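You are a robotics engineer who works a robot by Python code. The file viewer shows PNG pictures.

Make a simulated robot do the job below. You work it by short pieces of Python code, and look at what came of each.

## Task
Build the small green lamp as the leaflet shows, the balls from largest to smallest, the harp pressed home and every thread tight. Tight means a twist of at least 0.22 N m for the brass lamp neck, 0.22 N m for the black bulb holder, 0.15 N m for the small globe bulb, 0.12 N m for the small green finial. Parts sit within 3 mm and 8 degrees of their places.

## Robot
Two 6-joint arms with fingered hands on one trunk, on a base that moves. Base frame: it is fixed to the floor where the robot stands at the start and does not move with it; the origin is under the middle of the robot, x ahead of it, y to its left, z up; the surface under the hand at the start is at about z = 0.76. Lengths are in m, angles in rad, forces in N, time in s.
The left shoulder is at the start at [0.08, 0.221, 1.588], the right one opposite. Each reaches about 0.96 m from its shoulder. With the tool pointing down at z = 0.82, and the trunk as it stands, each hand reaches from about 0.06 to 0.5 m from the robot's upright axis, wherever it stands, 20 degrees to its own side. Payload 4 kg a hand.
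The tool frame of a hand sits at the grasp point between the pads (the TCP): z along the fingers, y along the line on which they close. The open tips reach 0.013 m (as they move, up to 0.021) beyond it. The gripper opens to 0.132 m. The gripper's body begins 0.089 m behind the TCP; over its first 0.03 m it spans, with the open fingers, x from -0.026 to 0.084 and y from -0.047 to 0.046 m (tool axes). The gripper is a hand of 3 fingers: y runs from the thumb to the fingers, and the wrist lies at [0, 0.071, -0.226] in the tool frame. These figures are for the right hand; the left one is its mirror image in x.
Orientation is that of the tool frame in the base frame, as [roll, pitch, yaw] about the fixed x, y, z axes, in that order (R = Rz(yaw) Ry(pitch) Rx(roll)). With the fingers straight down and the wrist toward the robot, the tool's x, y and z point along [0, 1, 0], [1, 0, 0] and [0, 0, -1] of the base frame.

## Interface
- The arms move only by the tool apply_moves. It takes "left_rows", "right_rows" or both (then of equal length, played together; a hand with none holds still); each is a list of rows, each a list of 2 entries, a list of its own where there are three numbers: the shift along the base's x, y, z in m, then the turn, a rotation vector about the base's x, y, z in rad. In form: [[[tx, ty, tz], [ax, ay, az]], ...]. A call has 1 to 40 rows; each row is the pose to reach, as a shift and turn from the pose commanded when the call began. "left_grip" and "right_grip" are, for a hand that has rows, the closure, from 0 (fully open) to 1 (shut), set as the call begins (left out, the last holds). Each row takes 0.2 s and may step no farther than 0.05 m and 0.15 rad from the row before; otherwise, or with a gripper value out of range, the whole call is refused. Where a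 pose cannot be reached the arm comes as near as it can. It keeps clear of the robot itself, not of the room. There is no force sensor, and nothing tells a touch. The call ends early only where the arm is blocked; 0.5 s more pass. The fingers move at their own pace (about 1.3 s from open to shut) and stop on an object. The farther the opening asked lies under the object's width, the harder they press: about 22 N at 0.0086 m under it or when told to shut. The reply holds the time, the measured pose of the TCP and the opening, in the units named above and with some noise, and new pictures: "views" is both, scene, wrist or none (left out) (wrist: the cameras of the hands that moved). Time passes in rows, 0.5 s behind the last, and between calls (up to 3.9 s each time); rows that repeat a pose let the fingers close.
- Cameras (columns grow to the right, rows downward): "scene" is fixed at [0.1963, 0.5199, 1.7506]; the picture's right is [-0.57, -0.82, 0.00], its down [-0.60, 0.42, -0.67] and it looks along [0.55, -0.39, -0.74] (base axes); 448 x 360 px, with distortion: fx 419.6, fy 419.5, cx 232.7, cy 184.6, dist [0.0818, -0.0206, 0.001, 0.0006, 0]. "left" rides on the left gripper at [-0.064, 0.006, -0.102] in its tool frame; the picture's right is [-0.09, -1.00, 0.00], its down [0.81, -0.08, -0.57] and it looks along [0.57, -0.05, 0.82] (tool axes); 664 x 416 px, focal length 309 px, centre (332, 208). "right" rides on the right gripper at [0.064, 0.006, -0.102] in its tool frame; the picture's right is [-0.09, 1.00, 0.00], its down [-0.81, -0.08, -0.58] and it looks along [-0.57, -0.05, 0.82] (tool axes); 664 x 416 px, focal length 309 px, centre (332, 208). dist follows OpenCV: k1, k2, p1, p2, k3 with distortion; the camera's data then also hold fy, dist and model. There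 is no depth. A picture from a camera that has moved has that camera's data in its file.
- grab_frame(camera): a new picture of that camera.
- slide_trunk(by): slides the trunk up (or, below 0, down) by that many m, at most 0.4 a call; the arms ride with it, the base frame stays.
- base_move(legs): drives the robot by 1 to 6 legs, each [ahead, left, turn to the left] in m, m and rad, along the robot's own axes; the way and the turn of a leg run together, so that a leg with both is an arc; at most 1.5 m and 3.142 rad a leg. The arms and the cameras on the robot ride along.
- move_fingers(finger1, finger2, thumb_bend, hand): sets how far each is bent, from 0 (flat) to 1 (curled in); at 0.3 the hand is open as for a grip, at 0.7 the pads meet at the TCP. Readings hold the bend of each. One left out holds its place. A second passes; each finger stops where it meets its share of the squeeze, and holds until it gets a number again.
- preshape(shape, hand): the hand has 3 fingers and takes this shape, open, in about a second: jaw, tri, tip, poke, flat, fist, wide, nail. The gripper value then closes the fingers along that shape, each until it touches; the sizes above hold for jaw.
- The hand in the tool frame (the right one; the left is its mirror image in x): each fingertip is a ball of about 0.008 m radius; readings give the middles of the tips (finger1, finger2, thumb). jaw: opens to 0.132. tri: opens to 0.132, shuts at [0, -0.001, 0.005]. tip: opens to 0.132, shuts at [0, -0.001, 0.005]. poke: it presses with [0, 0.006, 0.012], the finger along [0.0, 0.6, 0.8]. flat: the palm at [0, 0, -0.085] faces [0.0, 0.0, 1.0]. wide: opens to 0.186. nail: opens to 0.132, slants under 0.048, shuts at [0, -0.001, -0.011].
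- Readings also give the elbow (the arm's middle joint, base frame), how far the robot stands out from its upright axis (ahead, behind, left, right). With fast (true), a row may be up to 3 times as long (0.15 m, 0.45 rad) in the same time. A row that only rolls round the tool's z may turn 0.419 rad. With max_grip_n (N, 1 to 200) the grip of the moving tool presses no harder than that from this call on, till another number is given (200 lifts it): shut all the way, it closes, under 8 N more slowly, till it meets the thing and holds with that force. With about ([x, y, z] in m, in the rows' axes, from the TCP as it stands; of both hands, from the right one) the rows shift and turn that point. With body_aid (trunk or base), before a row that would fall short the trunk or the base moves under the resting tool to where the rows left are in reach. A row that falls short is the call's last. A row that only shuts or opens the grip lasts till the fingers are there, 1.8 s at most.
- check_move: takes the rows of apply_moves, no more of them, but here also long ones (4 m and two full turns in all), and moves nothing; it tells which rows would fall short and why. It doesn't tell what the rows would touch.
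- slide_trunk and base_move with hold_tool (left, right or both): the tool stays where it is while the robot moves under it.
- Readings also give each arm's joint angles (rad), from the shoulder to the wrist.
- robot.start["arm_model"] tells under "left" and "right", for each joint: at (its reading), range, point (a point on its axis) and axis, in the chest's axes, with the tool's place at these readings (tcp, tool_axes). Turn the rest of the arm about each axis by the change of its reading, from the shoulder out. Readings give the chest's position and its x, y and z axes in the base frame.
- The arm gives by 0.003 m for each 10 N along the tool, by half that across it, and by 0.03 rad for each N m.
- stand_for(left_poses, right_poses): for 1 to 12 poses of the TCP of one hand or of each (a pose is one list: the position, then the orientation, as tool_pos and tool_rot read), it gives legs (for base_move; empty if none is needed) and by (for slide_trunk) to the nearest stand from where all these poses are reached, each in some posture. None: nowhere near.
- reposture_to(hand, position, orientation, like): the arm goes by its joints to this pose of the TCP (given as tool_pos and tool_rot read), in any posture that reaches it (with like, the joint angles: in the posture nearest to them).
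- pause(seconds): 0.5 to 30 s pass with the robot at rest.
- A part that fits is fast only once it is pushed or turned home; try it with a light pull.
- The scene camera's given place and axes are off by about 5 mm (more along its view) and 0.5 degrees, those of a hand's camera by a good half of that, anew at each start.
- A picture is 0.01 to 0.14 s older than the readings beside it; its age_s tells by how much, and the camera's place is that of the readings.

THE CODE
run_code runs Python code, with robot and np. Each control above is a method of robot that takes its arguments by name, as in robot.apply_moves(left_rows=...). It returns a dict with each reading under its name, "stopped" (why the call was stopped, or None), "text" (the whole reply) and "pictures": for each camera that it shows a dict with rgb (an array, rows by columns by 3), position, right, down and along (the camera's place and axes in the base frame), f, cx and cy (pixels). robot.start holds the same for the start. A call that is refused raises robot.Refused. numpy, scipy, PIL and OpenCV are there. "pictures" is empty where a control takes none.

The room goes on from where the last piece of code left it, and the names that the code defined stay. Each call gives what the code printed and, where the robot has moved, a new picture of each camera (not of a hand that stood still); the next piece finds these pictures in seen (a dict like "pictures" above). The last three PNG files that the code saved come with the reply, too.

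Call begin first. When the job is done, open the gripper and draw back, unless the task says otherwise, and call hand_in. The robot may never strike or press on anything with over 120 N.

Request:
begin()

```text
The code runs in /workdir/runs/start0.
t: 0.0
left_tool_pos: [0.4435, 0.5933, 0.9778]
left_tool_rot: [-3.139, 0.0, 1.569]
left_finger_gap: 0.1317
left_shape: jaw
left_bend: [0.3, 0.3, 0.3]
left_fingertips: [[-0.0119, 0.0737, 0.0046], [0.0127, 0.0744, 0.005], [-0.0008, -0.0751, 0.0035]]
left_joint angles: [0.714, 0.572, 0.0, 0.855, -0.469, -1.95, -0.771]
left_elbow: [0.2586, 0.3754, 1.2945]
right_tool_pos: [0.5948, -0.3299, 0.9804]
right_tool_rot: [-3.139, 0.0, 1.57]
right_finger_gap: 0.132
right_shape: jaw
right_bend: [0.3, 0.3, 0.3]
right_fingertips: [[0.012, 0.0749, 0.005], [-0.0118, 0.0744, 0.0045], [0.0005, -0.0752, 0.0037]]
right_joint angles: [0.188, 0.695, 0.0, 0.641, -0.134, -2.021, -0.204]
right_elbow: [0.3479, -0.2693, 1.3217]
trunk travel left (down, up): [-0.84, 0.0]
robot x, y, heading: [0.0036, 0.0029, 0.004]
stands out: [0.727, 0.29, 0.649, 0.377]
chest position: [0.0041, 0.0009, 1.5875]
chest axes: [[1.0, 0.0, -0.0031], [0.0, 1.0, -0.0007], [0.0031, 0.0007, 1.0]]
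at 0 s; pictures: scene, right, left
```

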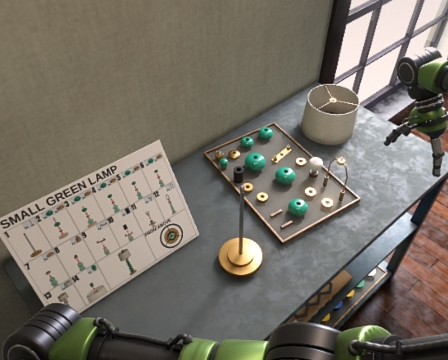

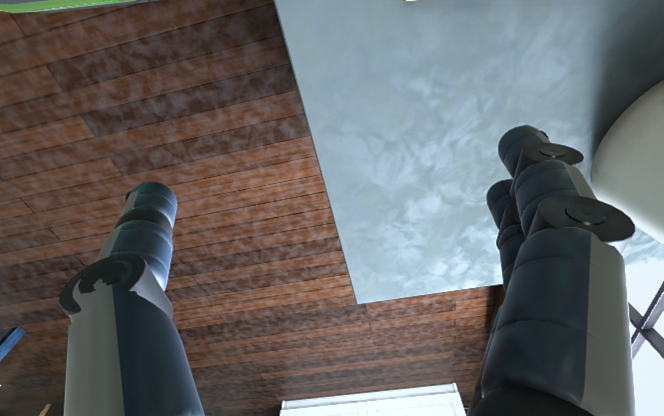

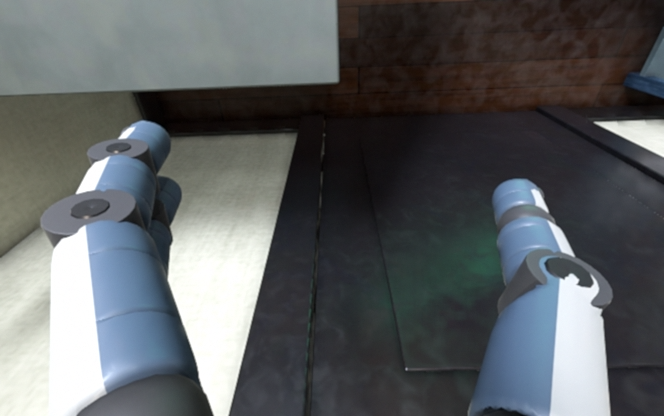

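```python
import json, cv2
from PIL import Image
s=robot.start
print(s.keys())
print(json.dumps(s['arm_model'],default=str))
for k,v in s['pictures'].items():
    print(k,{a:b for a,b in v.items() if a!='rgb'})
im=s['pictures']['scene']['rgb']
Image.fromarray(im).resize((448*3,360*3),Image.LANCZOS).save('scene.png')
print(s['text'])
```

```text
dict_keys(['stopped', 'text', 't', 'left_tool_pos', 'left_tool_rot', 'left_finger_gap', 'left_shape', 'left_bend', 'left_fingertips', 'left_joint angles', 'left_elbow', 'right_tool_pos', 'right_tool_rot', 'right_finger_gap', 'right_shape', 'right_bend', 'right_fingertips', 'right_joint angles', 'right_elbow', 'trunk travel left (down, up)', 'robot x, y, heading', 'stands out', 'chest position', 'chest axes', 'pictures', 'arm_model'])
{"left": {"at": [0.71367, 0.57317, 0.0, 0.85434, -0.46862, -1.95006, -0.77161], "range": [[-1.8675, 1.8675], [-1.15192, 2.16421], [0.0, 0.0], [0.03491, 2.56563], [-2.86234, 2.86234], [-2.00713, 2.00713], [-3.00197, 3.00197]], "point": [[0.0747, 0.2197, 0.1041], [0.0751, 0.2197, 0.0005], [0.1215, 0.2597, -0.0938], [0.2538, 0.3739, -0.2933], [0.3317, 0.4413, -0.3462], [0.5059, 0.592, -0.3788], [0.4611, 0.5921, -0.4326]], "axis": [[-0.0031, -0.0007, 1.0], [0.6547, -0.7559, 0.0015], [0.0, 0.0, 0.0], [0.6547, -0.7559, 0.0015], [-0.7486, -0.648, 0.14], [0.5367, -0.7163, -0.4459], [0.6388, -0.0003, 0.7694]], "slides": [false, false, false, false, false, false, false], "tcp": [0.4363, 0.5922, -0.6047], "tool_axes": [[-0.0003, 1.0, 0.0006], [1.0, 0.0003, 0.0052], [0.0052, 0.0006, -1.0]]}, "right": {"at": [0.18815, 0.69516, 0.0, 0.64106, -0.13352, -2.02109, -0.20351], "range": [[-1.8675, 1.8675], [-1.15192, 2.16421], [0.0, 0.0], [0.03491, 2.56563], [-2.86234, 2.86234], [-2.00713, 2.00713], [-3.00197, 3.00197]],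 "point": [[0.0747, -0.222, 0.1038], [0.0751, -0.2219, 0.0002], [0.1461, -0.2353, -0.086], [0.3404, -0.2721, -0.2627], [0.4365, -0.2903, -0.3247], [0.6589, -0.3326, -0.3781], [0.6141, -0.3325, -0.432]], "axis": [[0.0031, 0.0007, -1.0], [-0.187, -0.9824, -0.0013], [0.0, 0.0, 0.0], [-0.187, -0.9824, -0.0013], [0.9562, -0.1817, -0.2296], [-0.1553, -0.9795, 0.1283], [-0.6396, 0.0007, -0.7687]], "slides": [false, false, false, false, false, false, false], "tcp": [0.5891, -0.3323, -0.604], "tool_axes": [[-0.0001, 1.0, 0.0009], [1.0, 0.0001, 0.0041], [0.0041, 0.0009, -1.0]]}}
scene {'position': array([0.1963, 0.5199, 1.7506]), 'right': array([-0.5746, -0.8184,  0.    ]), 'down': array([-0.604 ,  0.4241, -0.6747]), 'along': array([ 0.5522, -0.3877, -0.7381]), 'f': 419.6, 'cx': 232.7, 'cy': 184.6, 'fy': 419.5, 'dist': array([ 0.0818, -0.0206,  0.001 ,  0.0006,  0.    ]), 'model': 'radial', 'age_s': 0.061}
right {'position': array([ 0.6011, -0.2683,  1.0806]), 'right': array([ 0.9958, -0.0919, -0.0017]), 'down': array([-0.0742, -0.8146,  0.5752]), 'along': array([-0.0543, -0.5726, -0.818 ]), 'f': 308.7, 'cx': 332.0, 'cy': 208.0, 'age_s': 0.043}
left {'position': array([0.4495, 0.529 , 1.08  ]), 'right': array([-9.958e-01, -9.150e-02, -9.000e-04]), 'down': array([-0.0754,  0.8148,  0.5749]), 'along': array([-0.0518,  0.5725, -0.8183]), 'f': 308.7, 'cx': 332.0, 'cy': 208.0, 'age_s': 0.052}
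t: 0.0
left_tool_pos: [0.4435, 0.5933, 0.9778]
left_tool_rot: [-3.139, 0.0, 1.569]
left_finger_gap: 0.1317
left_shape: jaw
left_bend: [0.3, 0.3, 0.3]
left_fingertips: [[-0.0119, 0.0737, 0.0046], [0.0127, 0.0744, 0.005], [-0.0008, -0.0751, 0.0035]]
left_joint angles: [0.714, 0.572, 0.0, 0.855, -0.469, -1.95, -0.771]
left_elbow: [0.2586, 0.3754, 1.2945]
right_tool_pos: [0.5948, -0.3299, 0.9804]
right_tool_rot: [-3.139, 0.0, 1.57]
right_finger_gap: 0.132
right_shape: jaw
right_bend: [0.3, 0.3, 0.3]
right_fingertips: [[0.012, 0.0749, 0.005], [-0.0118, 0.0744, 0.0045], [0.0005, -0.0752, 0.0037]]
right_joint angles: [0.188, 0.695, 0.0, 0.641, -0.134, -2.021, -0.204]
right_elbow: [0.3479, -0.2693, 1.3217]
trunk travel left (down, up): [-0.84, 0.0]
robot x, y, heading: [0.0036, 0.0029, 0.004]
stands out: [0.727, 0.29, 0.649, 0.377]
chest position: [0.0041, 0.0009, 1.5875]
chest axes: [[1.0, 0.0, -0.0031], [0.0, 1.0, -0.0007], [0.0031, 0.0007, 1.0]]
at 0 s; pictures: scene.png
```

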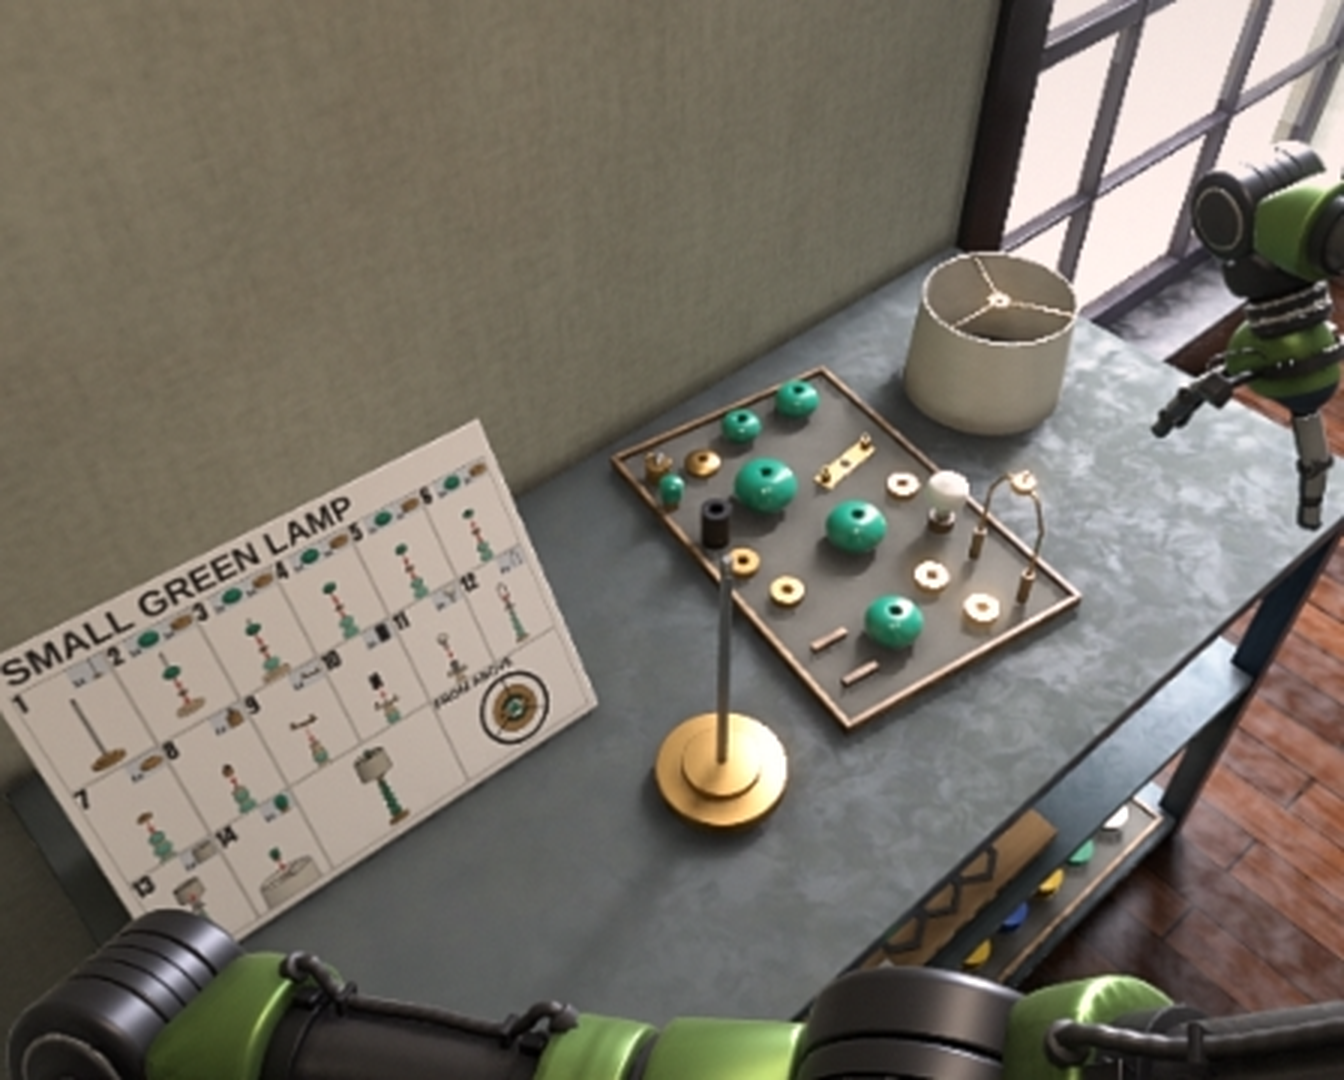

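```python
from scipy.spatial.transform import Rotation as Rot
np.set_printoptions(precision=4,suppress=True,linewidth=150)
def ray(cam,u,v):
    fx=cam['f']; fy=cam.get('fy',fx)
    x=(u-cam['cx'])/fx; y=(v-cam['cy'])/fy
    if 'dist' in cam and cam['dist'] is not None:
        K=np.array([[fx,0,cam['cx']],[0,fy,cam['cy']],[0,0,1.]])
        p=cv2.undistortPoints(np.array([[[u,v]]],float),K,np.array(cam['dist'],float))
        x,y=p[0,0]
    d=np.array(cam['right'])*x+np.array(cam['down'])*y+np.array(cam['along'])
    return np.array(cam['position']),d/np.linalg.norm(d)
def onz(cam,u,v,z):
    o,d=ray(cam,u,v); return o+d*(z-o[2])/d[2]
def proj(cam,P):
    P=np.atleast_2d(P)-np.array(cam['position'])
    x=P@cam['right']; y=P@cam['down']; z=P@cam['along']
    x=x/z;y=y/z
    if 'dist' in cam and cam['dist'] is not None:
        k1,k2,p1,p2,k3=cam['dist']; r2=x*x+y*y; rad=1+k1*r2+k2*r2*r2+k3*r2**3
        x,y=x*rad+2*p1*x*y+p2*(r2+2*x*x), y*rad+p1*(r2+2*y*y)+2*p2*x*y
    return np.c_[cam['f']*x+cam['cx'],cam.get('fy',cam['f'])*y+cam['cy']].squeeze()
def tri(obs):
    A=np.zeros((3,3));b=np.zeros(3)
    for cam,u,v in obs:
        o,d=ray(cam,u,v); M=np.eye(3)-np.outer(d,d); A+=M; b+=M@o
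    P=np.linalg.solve(A,b)
    return P,[np.round(proj(c,P)-np.array([u,v]),1).tolist() for c,u,v in obs]
sc0=s['pictures']['scene']
pts={'base':(722,775,.77),'rodtop':(727,560,.76),'tray1':(612,460,.77),'tray2':(823,368,.77),'tray3':(1080,600,.77),'tray4':(848,727,.77),'shade_b':(983,380,.76),'leaf_br':(597,706,.76),'leaf_bl':(240,938,.76),'tab_fr':(1340,530,.76),'tab_f':(830,985,.76),'tab_back':(950,247,.76),'tab_bl':(8,795,.76),
'b1':(765,487,.785),'b2':(856,527,.785),'b3':(893,622,.785),'b4':(797,400,.78),'b5':(741,427,.78)}
for k,(u,v,z) in pts.items(): print(k,onz(sc0,(u+.5)/3-.5,(v+.5)/3-.5,z))
for z in [.9,.95,1.0,1.05]: print(onz(sc0,727/3,560/3,z))
```

```text
base [0.6964 0.1434 0.77  ]
rodtop [ 0.9143 -0.0204  0.76  ]
tray1 [1.1057 0.0019 0.77  ]
tray2 [ 1.0956 -0.2958  0.77  ]
tray3 [ 0.6572 -0.2757  0.77  ]
tray4 [0.6713 0.0163 0.77  ]
shade_b [ 0.9749 -0.4476  0.76  ]
leaf_br [0.8329 0.1926 0.76  ]
leaf_bl [0.805  0.5544 0.76  ]
tab_fr [ 0.5751 -0.5795  0.76  ]
tab_f [0.4925 0.1832 0.76  ]
tab_back [ 1.2058 -0.6057  0.76  ]
tab_bl [1.0542 0.6692 0.76  ]
b1 [ 0.9595 -0.1039  0.785 ]
b2 [ 0.8559 -0.1462  0.785 ]
b3 [ 0.7349 -0.0925  0.785 ]
b4 [ 1.0581 -0.2257  0.78  ]
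b5 [ 1.0578 -0.1439  0.78  ]
[0.8113 0.056  0.9   ]
[0.7751 0.0832 0.95  ]
[0.739  0.1105 1.    ]
[0.7028 0.1378 1.05  ]
at 0 s; pictures: none, as the robot has not moved
```

```python
lib = r'''
import numpy as np, cv2
from PIL import Image
from scipy.spatial.transform import Rotation as Rot
from scipy.optimize import least_squares
AM=robot.start['arm_model']
def RV(v): return Rot.from_rotvec(np.array(v,float)).as_matrix()
def Rz(a): return RV([0,0,a])
def Ry(a): return RV([0,a,0])
def Rx(a): return RV([a,0,0])
def rpy2R(r): return Rot.from_euler('xyz',r).as_matrix()
def R2rpy(R): return Rot.from_matrix(R).as_euler('xyz').tolist()
def logR(R): return Rot.from_matrix(R).as_rotvec()
def _rod(a,t):
    K=np.array([[0,-a[2],a[1]],[a[2],0,-a[0]],[-a[1],a[0],0]])
    return np.eye(3)+np.sin(t)*K+(1-np.cos(t))*K@K
IDX=[0,1,3,4,5,6]
_M={}
for h in AM:
    m=AM[h]
    R0=np.array(m['tool_axes']).T; U,_,Vt=np.linalg.svd(R0); R0=U@Vt
    _M[h]=dict(at=np.array(m['at'])[IDX],rng=np.array(m['range'])[IDX],pt=np.array(m['point'])[IDX],
       ax=np.array([np.array(m['axis'][i])/np.linalg.norm(m['axis'][i]) for i in IDX]),tcp=np.array(m['tcp']),R0=R0)
def fk(h,q,full=False):
    m=_M[h]; R=np.eye(3); t=np.zeros(3); P=[];A=[]
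    for i in range(6):
        P.append(R@m['pt'][i]+t); A.append(R@m['ax'][i])
        Ri=_rod(m['ax'][i],q[i]-m['at'][i]); ti=m['pt'][i]-Ri@m['pt'][i]
        t=R@ti+t; R=R@Ri
    p=R@m['tcp']+t; Rt=R@m['R0']
    if full: return p,Rt,np.array(P),np.array(A)
    return p,Rt
def ik(h,p,R,q0,iters=60,lim=True):
    m=_M[h]; q=np.array(q0,float)
    for it in range(iters):
        pc,Rc,P,A=fk(h,q,True)
        e=np.r_[p-pc,0.3*logR(R@Rc.T)]
        if np.linalg.norm(e)<1e-5: break
        J=np.vstack([np.cross(A,pc-P).T,0.3*A.T])
        dq=J.T@np.linalg.solve(J@J.T+1e-5*np.eye(6),e)
        n=np.abs(dq).max()
        if n>0.4: dq*=0.4/n
        q=q+dq
        if lim: q=np.clip(q,m['rng'][:,0],m['rng'][:,1])
    pc,Rc=fk(h,q)
    return q,np.linalg.norm(np.r_[p-pc,0.3*logR(R@Rc.T)])
def margin(h,q):
    m=_M[h]; return np.minimum(q-m['rng'][:,0],m['rng'][:,1]-q).min()
def ik_all(h,p,R,n=16,seed=0):
    rs=np.random.RandomState(seed); m=_M[h]; out=[]
    for i in range(n):
        q0=rs.uniform(m['rng'][:,0],m['rng'][:,1]); q0[0]*=.3; q0[1]=rs.uniform(0,1.3); q0[2]=rs.uniform(.5,1.8)
        q,e=ik(h,p,R,q0)
        if e<1e-3 and not any(np.abs(q-o).max()<.05 for o in out): out.append(q)
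    return out
def q7(q): return [float(q[0]),float(q[1]),0.0]+[float(x) for x in q[2:]]
ST={'last':robot.start}
CMD={h:[np.array(robot.start[h+'_tool_pos']),rpy2R(robot.start[h+'_tool_rot'])] for h in ('left','right')}
def upd(r):
    d=dict(ST['last']); d.update(r); ST['last']=d; return r
def meas(h,r=None):
    r=r or ST['last']; return np.array(r[h+'_tool_pos']),rpy2R(r[h+'_tool_rot'])
def curq(h): return np.array(ST['last'][h+'_joint angles'])[IDX]
def chest():
    r=ST['last']; return np.array(r['chest position']),np.array(r['chest axes']).T
def tochest(p,R,ch=None):
    c,C=ch or chest(); return C.T@(np.array(p)-c),C.T@R
def sync(h=None):
    for k in ([h] if h else ['left','right']): CMD[k]=list(meas(k))
RD=np.array([[0,1,0],[1,0,0],[0,0,-1.]]).T
def down(a): return Rz(a)@RD
CAMT={'left':(np.array([-0.064,0.006,-0.102]),np.array([[-0.09,-1,0],[0.81,-0.08,-0.57],[0.57,-0.05,0.82]]).T),
      'right':(np.array([0.064,0.006,-0.102]),np.array([[-0.09,1,0],[-0.81,-0.08,-0.58],[-0.57,-0.05,0.82]]).T)}
for h in CAMT:
    c=robot.start['pictures'][h]; p,R=meas(h)
    Rc=R.T@np.array([c['right'],c['down'],c['along']]).T; U,_,Vt=np.linalg.svd(Rc)
    CAMT[h]=(CAMT[h][0],U@Vt)
def campose(h,pos,target,up=(0,0,1),roll=0):
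    a=np.array(target,float)-pos; a/=np.linalg.norm(a)
    r=np.cross(a,up); r/=np.linalg.norm(r); d=np.cross(a,r)
    Rc=np.array([r,d,a]).T@Rz(roll)
    R=Rc@CAMT[h][1].T
    return np.array(pos)-R@CAMT[h][0],R
def status(h,r=None):
    r=r or ST['last']; p,R=meas(h,r)
    print(h,'t',r.get('t'),'pos',p,'err',np.round((p-CMD[h][0])*1000,1),'rerr',np.round(logR(R@CMD[h][1].T),3),'gap',r[h+'_finger_gap'],'q',r[h+'_joint angles'],'stop',r.get('stopped'))
def interp(p0,R0,p1,R1,step=0.04,astep=0.13):
    rv=logR(R1@R0.T); n=int(max(1,np.ceil(np.linalg.norm(p1-p0)/step-1e-6),np.ceil(np.linalg.norm(rv)/astep-1e-6)))
    return [(p0+(p1-p0)*i/n,RV(rv*i/n)@R0) for i in range(1,n+1)]
def play(h,poses,grip=None,views='none',**kw):
    r=None
    for i in range(0,len(poses),40):
        ch=poses[i:i+40]; p0,R0=CMD[h]
        rows=[[(p-p0).tolist(),logR(R@R0.T).tolist()] for p,R in ch]
        a={h+'_rows':rows}
        if grip is not None and i==0: a[h+'_grip']=grip
        if views!='none' and i+40>=len(poses): a['views']=views
        r=upd(robot.apply_moves(**a,**kw))
        CMD[h]=[np.array(ch[-1][0]),ch[-1][1]]
        if r['stopped']:
            print('STOPPED',r['stopped']); sync(h); ST['stop']=r['stopped']; break
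    return r
def path(h,wps,step=0.04,astep=0.13):
    p0,R0=CMD[h]; out=[]
    for w in wps:
        p,R=w[0],w[1]
        p=p0 if p is None else np.array(p,float); R=R0 if R is None else R
        out+=interp(p0,R0,p,R,w[2] if len(w)>2 else step,astep); p0,R0=p,R
    return out
def go(h,p=None,R=None,step=0.04,astep=0.13,hold=0,**kw):
    ps=path(h,[(p,R)],step,astep); ps+=[ps[-1]]*hold
    return play(h,ps,**kw)
def simpath(h,poses,q=None,ch=None,verbose=True):
    q=curq(h) if q is None else q; qs=[];worst=0;mm=9;jump=0
    for p,R in poses:
        pc,Rc=tochest(p,R,ch); q2,e=ik(h,pc,Rc,q); jump=max(jump,np.abs(q2-q).max()); q=q2
        worst=max(worst,e); mm=min(mm,margin(h,q)); qs.append(q)
    if verbose: print('sim worst %.4f margin %.3f jump %.2f end'%(worst,mm,jump),q)
    return worst,mm,jump,qs
def snap(h,name=None,scale=1):
    r=robot.grab_frame(camera=h); c=r['pictures'][h]
    if name: save(c['rgb'],name,scale)
    return c
def save(im,name,scale=1):
    I=Image.fromarray(np.ascontiguousarray(im))
    if scale!=1: I=I.resize((int(I.width*scale),int(I.height*scale)),Image.BICUBIC)
    I.save(name+'.png')
def crop(c,u0,v0,u1,v1,name,scale=4):
    im=c['rgb'] if isinstance(c,dict) else c
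    save(im[v0:v1,u0:u1],name,scale)
'''
exec(lib)
for h in ['left','right']:
    p,R=fk(h,curq(h)); c,C=chest(); print(h,C@p+c,meas(h)[0])
# leaflet corner estimate
for z in [.9,.95,1.0,1.05]: print(z,onz(sc0,478/3,420/3,z))
```

```text
left [0.438  0.5926 0.9806] [0.4435 0.5933 0.9778]
right [ 0.5912 -0.3318  0.9818] [ 0.5948 -0.3299  0.9804]
0.9 [1.1106 0.1499 0.9   ]
0.95 [1.0568 0.1716 0.95  ]
1.0 [1.0031 0.1934 1.    ]
1.05 [0.9493 0.2151 1.05  ]
at 0 s; pictures: none, as the robot has not moved
```

```python
tgt=np.array([0.92,0.38,0.87])
for cp in [(0.68,0.39,1.10),(0.66,0.39,1.12)]:
  for roll in [0,np.pi/2,-np.pi/2,np.pi]:
    p,R=campose('left',np.array(cp),tgt,roll=roll)
    sol=ik_all('left',*tochest(p,R))
    print(cp,round(roll,2),p,R[:,2],R[:,1],[ (np.round(q,2),round(margin('left',q),2)) for q in sol])
```

```text
(0.68, 0.39, 1.1) 0 [0.771  0.3858 1.0211] [ 0.9875 -0.0447 -0.1509] [0.059  0.994  0.0917] []
(0.68, 0.39, 1.1) 1.57 [0.7664 0.3804 1.0165] [ 0.5643 -0.5987 -0.5685] [ 0.6481 -0.1054  0.7542] []
(0.68, 0.39, 1.1) -1.57 [0.7674 0.3924 1.017 ] [ 0.617   0.5494 -0.5635] [-0.7213  0.1085 -0.684 ] [(array([0.11, 0.48, 0.67, 0.54, 0.5 , 2.17]), np.float64(0.63)), (array([ 0.11,  0.48,  0.67, -2.6 , -0.5 , -0.97]), np.float64(0.26))]
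(0.68, 0.39, 1.1) 3.14 [0.7628 0.3869 1.0124] [ 0.1937 -0.0046 -0.9811] [-0.1322 -0.991  -0.0215] []
(0.66, 0.39, 1.12) 0 [0.7509 0.3861 1.0409] [ 0.9874 -0.0415 -0.1526] [0.0559 0.9942 0.0916] [(array([ 0.5 ,  0.68,  0.23, -1.51,  1.21,  2.53]), np.float64(0.2)), (array([ 0.5 ,  0.7 ,  0.19,  1.63, -1.21, -0.63]), np.float64(0.16))]
(0.66, 0.39, 1.12) 1.57 [0.7463 0.3807 1.0363] [ 0.5652 -0.5968 -0.5696] [ 0.6497 -0.1034  0.7531] []
(0.66, 0.39, 1.12) -1.57 [0.7472 0.3927 1.0368] [ 0.6142  0.5514 -0.5645] [-0.7229  0.1062 -0.6828] [(array([0.11, 0.35, 0.94, 0.72, 0.38, 1.97]), np.float64(0.9)), (array([ 0.11,  0.35,  0.94, -2.42, -0.38, -1.17]), np.float64(0.44))]
(0.66, 0.39, 1.12) 3.14 [0.7426 0.3872 1.0322] [ 0.192  -0.0039 -0.9814] [-0.1291 -0.9914 -0.0213] [(array([0.16, 0.76, 0.65, 2.43, 1.12, 1.58]), np.float64(0.44)), (array([ 0.16,  0.76,  0.65, -0.72, -1.12, -1.56]), np.float64(0.61))]
at 0 s; pictures: none, as the robot has not moved
```

```python
p,R=campose('left',np.array((0.66,0.39,1.12)),tgt,roll=np.pi)
ps=path('left',[((0.52,0.55,1.03),None),(p,R)])
w=simpath('left',ps)
if w[0]<1e-3:
    r=play('left',ps); status('left')
    cL=snap('left'); save(cL['rgb'][::-1,::-1],'leaf',2)
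```

```text
sim worst 0.0174 margin 0.000 jump 0.09 end [ 0.1579  0.7645  0.6488 -0.7165 -1.1166 -1.5628]
at 0 s; pictures: none, as the robot has not moved
```

```python
ps=path('left',[(p,R)])
w=simpath('left',ps)
if w[0]<2e-3:
    r=play('left',ps); status('left')
    cL=snap('left'); save(cL['rgb'][::-1,::-1],'leaf',2)
```

```text
sim worst 0.0000 margin 0.100 jump 0.09 end [ 0.1579  0.7645  0.6487 -0.7165 -1.1166 -1.5628]
left t 4.2 pos [0.7398 0.3854 1.0347] err [-2.8 -1.8  2.5] rerr [-0.001 -0.001  0.   ] gap 0.1317 q [0.157, 0.71, 0.0, 0.763, -0.698, -1.161, -1.6] stop None
at 4 s; pictures: scene, left, leaf.png
```

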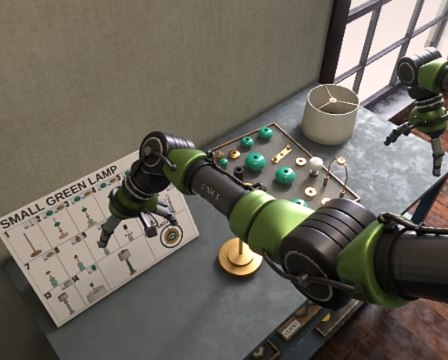

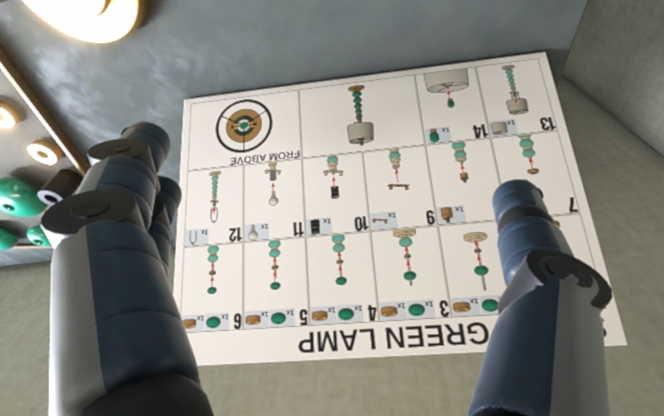

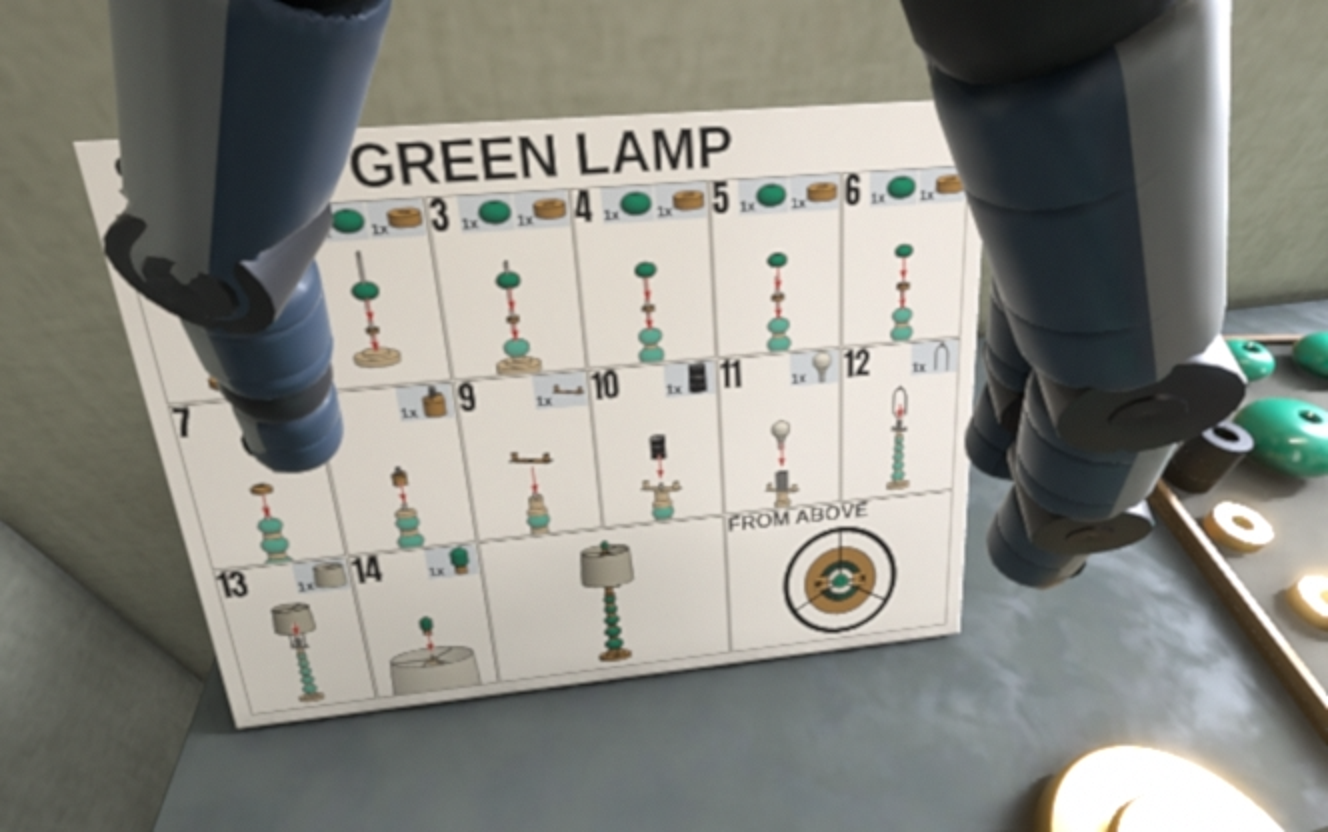

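```python
import time
# right hand: turn to the more natural yaw first (free air above the table edge)
for a in np.arange(-3.14,3.15,0.52):
    sol=ik_all('right',*tochest((0.55,-0.33,1.05),down(a)))
    print(round(a,2),[ (np.round(q,2).tolist(),round(margin('right',q),2)) for q in sol])
```

```text
-3.14 [([0.26, 0.1, 1.75, 0.18, -1.18, 2.87], np.float64(0.14))]
-2.62 [([0.34, 0.15, 1.69, 0.52, -1.37, 2.3], np.float64(0.64)), ([0.34, 0.15, 1.69, -2.62, 1.37, -0.84], np.float64(0.24))]
-2.1 [([0.37, 0.24, 1.57, 0.69, -1.65, 1.85], np.float64(0.35)), ([0.37, 0.24, 1.57, -2.45, 1.65, -1.3], np.float64(0.35))]
-1.58 [([0.36, 0.34, 1.43, 0.71, -1.95, 1.43], np.float64(0.06)), ([0.36, 0.34, 1.43, -2.44, 1.95, -1.72], np.float64(0.06))]
-1.06 []
-0.54 []
-0.02 []
0.5 []
1.02 [([0.09, 0.36, 1.4, 2.45, 2.01, 1.81], np.float64(0.0)), ([0.09, 0.36, 1.4, -0.69, -2.01, -1.33], np.float64(0.0))]
1.54 [([0.08, 0.26, 1.55, 2.43, 1.72, 1.39], np.float64(0.29)), ([0.08, 0.26, 1.55, -0.71, -1.72, -1.76], np.float64(0.29))]
2.06 [([0.1, 0.17, 1.67, 2.57, 1.42, 0.94], np.float64(0.29)), ([0.1, 0.17, 1.67, -0.57, -1.42, -2.2], np.float64(0.58))]
2.58 [([0.17, 0.1, 1.75, -0.27, -1.2, -2.74], np.float64(0.27))]
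3.1 [([0.26, 0.1, 1.76, 0.15, -1.17, 2.92], np.float64(0.08))]
at 4 s; pictures: none, as the robot has not moved
```

```python
l0=s['pictures']['left']; r0=s['pictures']['right']
print(onz(l0,339,82,.76),onz(l0,337,0,.76),onz(l0,0,95,.76))
print(onz(r0,357,303,.76),onz(r0,274,0,.76),onz(r0,503,284,.76))
for i in range(5):
    r=upd(robot.pause(seconds=0.5)); print(r['left_tool_pos'],r['left_tool_rot'],r['right_tool_pos'],r['robot x, y, heading'],r['chest position'],r['stands out'])
```

```text
[0.4362 0.6013 0.76  ] [0.445  0.5348 0.76  ] [0.7754 0.645  0.76  ]
[ 0.6029 -0.6837  0.76  ] [ 0.5502 -0.27    0.76  ] [ 0.8278 -0.6583  0.76  ]
[0.7402, 0.3854, 1.0348] [-3.121, -0.193, -0.133] [0.5949, -0.3324, 0.9797] [0.0036, 0.0029, 0.004] [0.0053, -0.0008, 1.5871] [0.762, 0.29, 0.473, 0.378]
[0.7402, 0.3854, 1.0349] [-3.121, -0.193, -0.133] [0.5948, -0.3324, 0.9798] [0.0036, 0.0029, 0.004] [0.0051, -0.0008, 1.5871] [0.762, 0.29, 0.473, 0.378]
[0.7402, 0.3854, 1.0349] [-3.121, -0.193, -0.133] [0.5948, -0.3324, 0.9798] [0.0036, 0.0029, 0.004] [0.0051, -0.0008, 1.5871] [0.762, 0.29, 0.473, 0.378]
[0.7402, 0.3854, 1.0349] [-3.121, -0.193, -0.133] [0.5948, -0.3324, 0.9798] [0.0036, 0.0029, 0.004] [0.0052, -0.0008, 1.5871] [0.762, 0.29, 0.473, 0.378]
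[0.7402, 0.3854, 1.0349] [-3.121, -0.193, -0.133] [0.5948, -0.3324, 0.9798] [0.0036, 0.0029, 0.004] [0.0052, -0.0008, 1.5871] [0.762, 0.29, 0.473, 0.378]
at 7 s; pictures: scene
```

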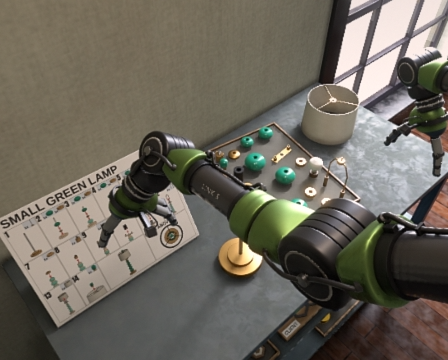

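```python
sync()
ps=path('right',[((0.50,-0.33,0.98),down(-0.5)),((0.45,-0.25,1.0),down(-1.75))])
w=simpath('right',ps)
print(robot.check_move(right_rows=[[(p-CMD['right'][0]).tolist(),logR(R@CMD['right'][1].T).tolist()] for p,R in ps])['text'])
```

```text
sim worst 0.0982 margin 0.000 jump 0.17 end [ 0.2656 -0.0305  1.7546  0.707  -1.7428  1.6036]
right hand would fall short: row 1, 2, 3, 4, 5, 6, 7, 8, 9, 10, 11, 12, 13, 14 (row 1: joint 5 at its end (1 is at the shoulder); short by 0.023 m and 0.122 rad; another posture of the arm reaches the last pose; with body_aid the robot looks for a place from which the rows are in reach)
right fingertips at the last pose, as now bent (base frame): [[0.447, -0.324, 0.996], [0.424, -0.32, 0.996], [0.462, -0.175, 0.997]]
at 7 s; pictures: scene
```

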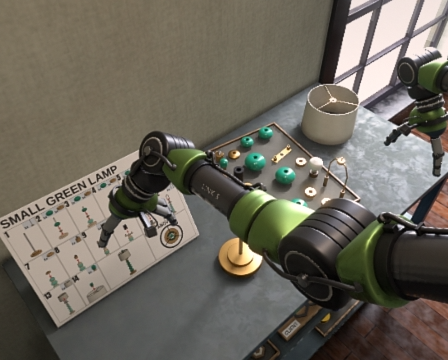

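```python
lib2=r'''
def fkw(h,q,ch=None):
    c,C=ch or chest(); p,R=fk(h,q); return C@p+c,C@R
def jpath(h,qt,pt=None,Rt=None,step=0.04,astep=0.12):
    q0=curq(h); qt=np.array(qt,float)
    p0,R0=fkw(h,q0); dp0=CMD[h][0]-p0; dr0=logR(CMD[h][1]@R0.T)
    p1,R1=fkw(h,qt); dp1=np.zeros(3) if pt is None else np.array(pt)-p1; dr1=np.zeros(3) if Rt is None else logR(Rt@R1.T)
    n=2
    while True:
        out=[];pp,Rp=CMD[h];ok=True
        for i in range(1,n+1):
            t=i/n; p,R=fkw(h,q0+(qt-q0)*t); p=p+dp0*(1-t)+dp1*t; R=RV(dr0*(1-t)+dr1*t)@R
            if np.linalg.norm(p-pp)>step or np.linalg.norm(logR(R@Rp.T))>astep: ok=False;break
            out.append((p,R)); pp,Rp=p,R
        if ok: return out
        n+=1+n//6
def nearsol(h,p,R,like=None,minm=0.03):
    like=curq(h) if like is None else np.array(like)
    sol=[q for q in ik_all(h,*tochest(p,R)) if margin(h,q)>minm]
    if not sol: return None
    return min(sol,key=lambda q:np.abs(q-like).sum())
def showpath(ps,k=3):
    for p,R in ps[::k]+[ps[-1]]: print('  ',p,'z',np.round(R[:,2],2))
def settle(h,p,R=None,tol=0.0004,n=3,**kw):
    r=None
    p=np.array(p,float)
    for i in range(n):
        pm,Rm=meas(h); e=p-pm; er=np.zeros(3) if R is None else logR(R@Rm.T)
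        if np.linalg.norm(e)<tol and np.linalg.norm(er)<0.004: break
        r=go(h,CMD[h][0]+e,RV(er)@CMD[h][1],hold=1,**kw)
    return r
'''
exec(lib2)
pt=np.array([0.45,-0.27,1.0]);Rt=down(-1.9)
qt=nearsol('right',pt,Rt); print(qt)
ps=jpath('right',qt,pt,Rt); showpath(ps)
```

```text
[ 0.3187 -0.0434  1.7683  0.7027 -1.6813  1.6778]
   [ 0.5959 -0.335   0.9731] z [ 0.04 -0.03 -1.  ]
   [ 0.5911 -0.3411  0.9597] z [ 0.13 -0.12 -0.98]
   [ 0.5745 -0.3426  0.9547] z [ 0.16 -0.19 -0.97]
   [ 0.5478 -0.3365  0.9567] z [ 0.14 -0.22 -0.96]
   [ 0.5138 -0.3205  0.9656] z [ 0.09 -0.19 -0.98]
   [ 0.476  -0.2936  0.9827] z [ 0.03 -0.1  -0.99]
   [ 0.45 -0.27  1.  ] z [-0.  0. -1.]
at 7 s; pictures: none, as the robot has not moved
```

```python
r=play('right',ps); status('right'); print(r['stands out'])
cR=snap('right')
```

```text
right t 11.6 pos [ 0.4478 -0.2696  1.001 ] err [-2.2  0.4  1. ] rerr [-0.008  0.003  0.007] gap 0.132 q [0.321, -0.051, 0.0, 1.784, 0.698, -1.691, 1.676] stop None
[0.761, 0.29, 0.473, 0.397]
at 12 s; pictures: scene, right
```

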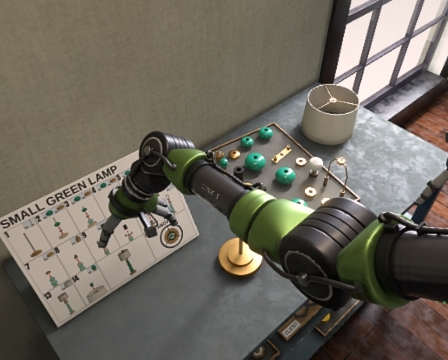

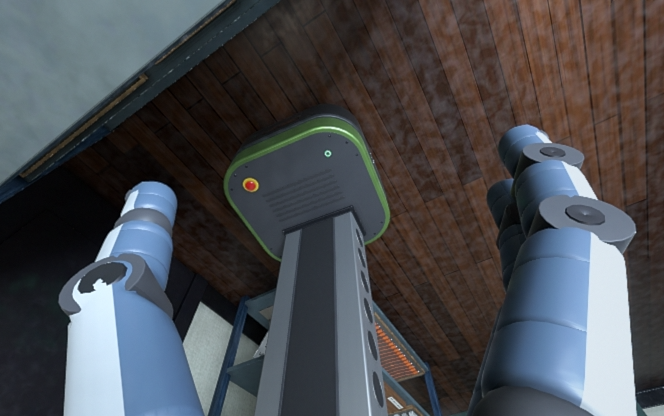

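```python
for z in [0.2,0.25,0.3]:
    print(z,[np.round(onz(cR,u,v,z)[:2],3).tolist() for u,v in [(228,172),(280,135),(340,117),(372,165),(390,222),(224,195),(265,252)]])
print([np.round(onz(cR,u,v,0.76)[:2],3).tolist() for u,v in [(0,183),(235,0)]])
for z in [0.1,0.15,0.2]: print([np.round(onz(cR,u,v,z)[:2],3).tolist() for u,v in [(110,130),(280,0)]])
```

```text
0.2 [[0.197, 0.211], [0.239, -0.008], [0.216, -0.198], [0.028, -0.231], [-0.221, -0.213], [0.127, 0.276], [-0.162, 0.286]]
0.25 [[0.214, 0.183], [0.254, -0.024], [0.232, -0.203], [0.055, -0.235], [-0.18, -0.218], [0.148, 0.244], [-0.125, 0.253]]
0.3 [[0.231, 0.155], [0.269, -0.04], [0.249, -0.209], [0.081, -0.238], [-0.14, -0.222], [0.17, 0.213], [-0.088, 0.221]]
[[0.495, 0.17], [0.536, -0.213]]
[[0.456, 0.535], [0.543, -0.164]]
[[0.459, 0.494], [0.541, -0.171]]
[[0.461, 0.452], [0.539, -0.177]]
at 12 s; pictures: none, as the robot has not moved
```

```python
pt=np.array([0.45,-0.30,1.10]);Rt=down(-2.3)
ps=path('right',[(pt,Rt)]); w=simpath('right',ps)
if w[0]<2e-3:
    r=play('right',ps); status('right')
    r=upd(robot.base_move(legs=[[0.175,-0.08,0.125]],hold_tool='left')); print(r['text']); sync()
```

```text
sim worst 0.0000 margin 0.298 jump 0.11 end [ 0.3856 -0.0381  2.0578  0.6567 -1.7088  2.1133]
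right t 12.9 pos [ 0.4477 -0.2991  1.1007] err [-2.3  0.9  0.7] rerr [-0.001  0.005  0.003] gap 0.132 q [0.387, -0.047, 0.0, 2.073, 0.656, -1.719, 2.114] stop None
t: 17.2
left_tool_pos: [0.7395, 0.3846, 1.0356]
left_tool_rot: [-3.119, -0.19, -0.135]
left_finger_gap: 0.1317
left_shape: jaw
left_bend: [0.3, 0.3, 0.3]
left_fingertips: [[-0.0119, 0.0737, 0.0046], [0.0127, 0.0744, 0.005], [-0.0008, -0.0751, 0.0035]]
left_joint angles: [0.206, 0.267, 0.0, 1.477, -0.581, -1.274, -1.925]
left_elbow: [0.3602, 0.2048, 1.2337]
right_tool_pos: [0.6617, -0.3108, 1.1001]
right_tool_rot: [3.136, 0.002, -0.602]
right_finger_gap: 0.132
right_shape: jaw
right_bend: [0.3, 0.3, 0.3]
right_fingertips: [[0.012, 0.0749, 0.005], [-0.0118, 0.0744, 0.0045], [0.0005, -0.0752, 0.0037]]
right_joint angles: [0.387, -0.045, 0.0, 2.073, 0.656, -1.721, 2.115]
right_elbow: [0.3089, -0.2861, 1.2115]
trunk travel left (down, up): [-0.84, 0.0]
robot x, y, heading: [0.1806, -0.0695, 0.123]
stands out: [0.645, 0.29, 0.467, 0.413]
chest position: [0.1851, -0.0678, 1.5871]
chest axes: [[0.9923, 0.1238, -0.003], [-0.1238, 0.9923, 0.0004], [0.003, 0.0, 1.0]]
at 17 s; pictures: scene, right
```

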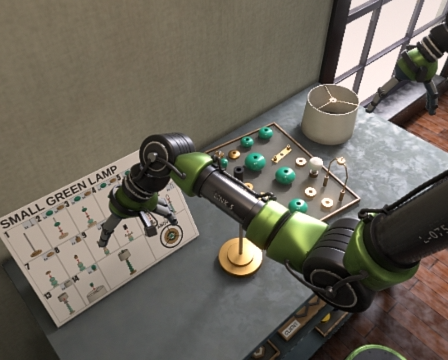

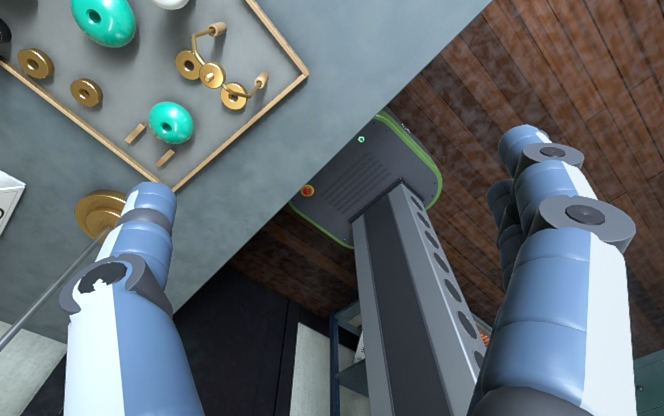

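```python
c1=seen['right']
BR,e=tri([(cL,185,99),(sc0,597/3-.33,706/3-.33)]);print(BR,e)
BL,e=tri([(cL,546,53),(sc0,59,326)]);print(BL,e)
# top-left: intersect with plane spanned by the slope direction
ex=(BR-BL)/np.linalg.norm(BR-BL)
o,d=ray(cL,626,345); t=((BL-o)@ex)/(d@ex); TL=o+t*d; print('TL',TL)
o,d=ray(sc0,478/3,420/3); t=((BR-o)@ex)/(d@ex); TR=o+t*d; print('TR',TR)
ey=(TL-BL)/np.linalg.norm(TL-BL); nl=np.cross(ex,ey); print(nl)
for (fx,fy) in [(0.3,0.3),(0.7,0.3),(0.7,0.55),(0.3,0.6)]:
    tg=BL+(BR-BL)*fx+(TL-BL)*fy
    cp=tg+nl*0.19
    p,R=campose('left',cp,tg,roll=np.pi)
    tips=[p+R@np.array(t) for t in [(0.012,0.08,0.013),(-0.012,0.08,0.013),(0,-0.08,0.013)]]
    print(p,R[:,2],[round((t-BL)@nl,3) for t in tips],[round(t[2],3) for t in tips],nearsol('left',p,R))
```

```text
[0.8494 0.1845 0.7313] [[-0.7, 1.2], [-0.1, 0.7]]
[0.7828 0.6043 0.7905] [[-0.1, -0.8], [-0.2, -0.2]]
TL [0.8841 0.5845 1.0447]
TR [1.0353 0.1803 0.9701]
[-0.9163 -0.1946  0.35  ]
[0.7673 0.4588 0.8677] [ 0.5524  0.1209 -0.8248] [np.float64(0.056), np.float64(0.07), np.float64(0.055)] [np.float64(0.859), np.float64(0.846), np.float64(0.861)] [ 0.3233  0.4563  0.5392 -1.2601 -0.5656 -0.6998]
[0.7939 0.2909 0.8441] [ 0.5524  0.1209 -0.8248] [np.float64(0.056), np.float64(0.07), np.float64(0.055)] [np.float64(0.836), np.float64(0.822), np.float64(0.838)] [-0.0492  0.4843  0.3957 -1.2784 -0.8208 -0.3905]
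[0.8192 0.286  0.9076] [ 0.5524  0.1209 -0.8248] [np.float64(0.056), np.float64(0.07), np.float64(0.055)] [np.float64(0.899), np.float64(0.886), np.float64(0.901)] [-0.0635  0.3617  0.8344 -1.0384 -0.9607 -0.757 ]
[0.7977 0.4529 0.944 ] [ 0.5524  0.1209 -0.8248] [np.float64(0.056), np.float64(0.07), np.float64(0.055)] [np.float64(0.936), np.float64(0.922), np.float64(0.938)] [ 0.2857  0.3681  0.9402 -0.9026 -0.7467 -1.1274]
at 17 s; pictures: none, as the robot has not moved
```

```python
BR=onz(cL,185,99,.76);BL=onz(cL,546,53,.76);print(BR,BL,onz(sc0,597/3,706/3,.76),onz(sc0,59,326,.76))
ex=(BR-BL)/np.linalg.norm(BR-BL)
o,d=ray(cL,626,345); t=((BL-o)@ex)/(d@ex); TL=o+t*d; print('TL',TL)
o,d=ray(sc0,478/3,420/3); t=((BR-o)@ex)/(d@ex); TR=o+t*d; print('TR',TR)
ey=(TL-BL)/np.linalg.norm(TL-BL); nl=np.cross(ex,ey); print(nl)
LP=[]
for (fx,fy) in [(0.28,0.5),(0.7,0.45)]:
    tg=BL+(BR-BL)*fx+(TL-BL)*fy
    cp=tg+nl*0.19
    p,R=campose('left',cp,tg,roll=np.pi)
    tips=[p+R@np.array(t) for t in [(0.012,0.08,0.013),(-0.012,0.08,0.013),(0,-0.08,0.013)]]
    print(p,R[:,2],[round((t-BL)@nl,3) for t in tips],[round(t[2],3) for t in tips],nearsol('left',p,R)); LP.append((p,R))
```

```text
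[0.8337 0.201  0.76  ] [0.7952 0.6246 0.76  ] [0.8313 0.1925 0.76  ] [0.8006 0.6067 0.76  ]
TL [0.9466 0.6383 1.023 ]
TR [0.9567 0.2121 1.0432]
[-0.8621 -0.0784  0.5006]
[0.8187 0.5075 0.9211] [ 0.4188  0.0416 -0.9071] [np.float64(0.056), np.float64(0.07), np.float64(0.055)] [np.float64(0.911), np.float64(0.901), np.float64(0.913)] None
[0.8273 0.3289 0.908 ] [ 0.4188  0.0416 -0.9071] [np.float64(0.056), np.float64(0.07), np.float64(0.055)] [np.float64(0.898), np.float64(0.888), np.float64(0.9)] [ 0.0512  0.4744  0.7176 -0.9204 -0.869  -1.0816]
at 17 s; pictures: none, as the robot has not moved
```

```python
LC=[]
for i,(fx,fy,dd) in enumerate([(0.33,0.5,0.21),(0.7,0.42,0.2)]):
    tg=BL+(BR-BL)*fx+(TL-BL)*fy
    p,R=campose('left',tg+nl*dd,tg,roll=np.pi)
    ps=path('left',[(p,R)],step=0.03); w=simpath('left',ps)
    if w[0]<2e-3:
        play('left',ps); status('left'); c=snap('left'); LC.append(c); save(c['rgb'][::-1,::-1][40:400,120:540],'leaf%d'%i,3)
```

```text
sim worst 0.0000 margin 0.623 jump 0.22 end [ 0.3497  0.5534  0.6577 -0.827  -0.6662 -1.3597]
left t 19.3 pos [0.8026 0.4853 0.9311] err [-0.8  0.6 -0. ] rerr [-0.     0.002 -0.001] gap 0.1317 q [0.353, 0.539, 0.0, 0.689, -0.812, -0.675, -1.381] stop None
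sim worst 0.0000 margin 0.652 jump 0.06 end [ 0.0556  0.4315  0.7747 -0.9108 -0.8751 -1.0999]
left t 21.8 pos [0.8149 0.327  0.9054] err [ 0.8 -0.7  0.3] rerr [ 0.002  0.002 -0.001] gap 0.1317 q [0.052, 0.415, 0.0, 0.808, -0.902, -0.887, -1.114] stop None
at 22 s; pictures: scene, left, leaf0.png, leaf1.png
```

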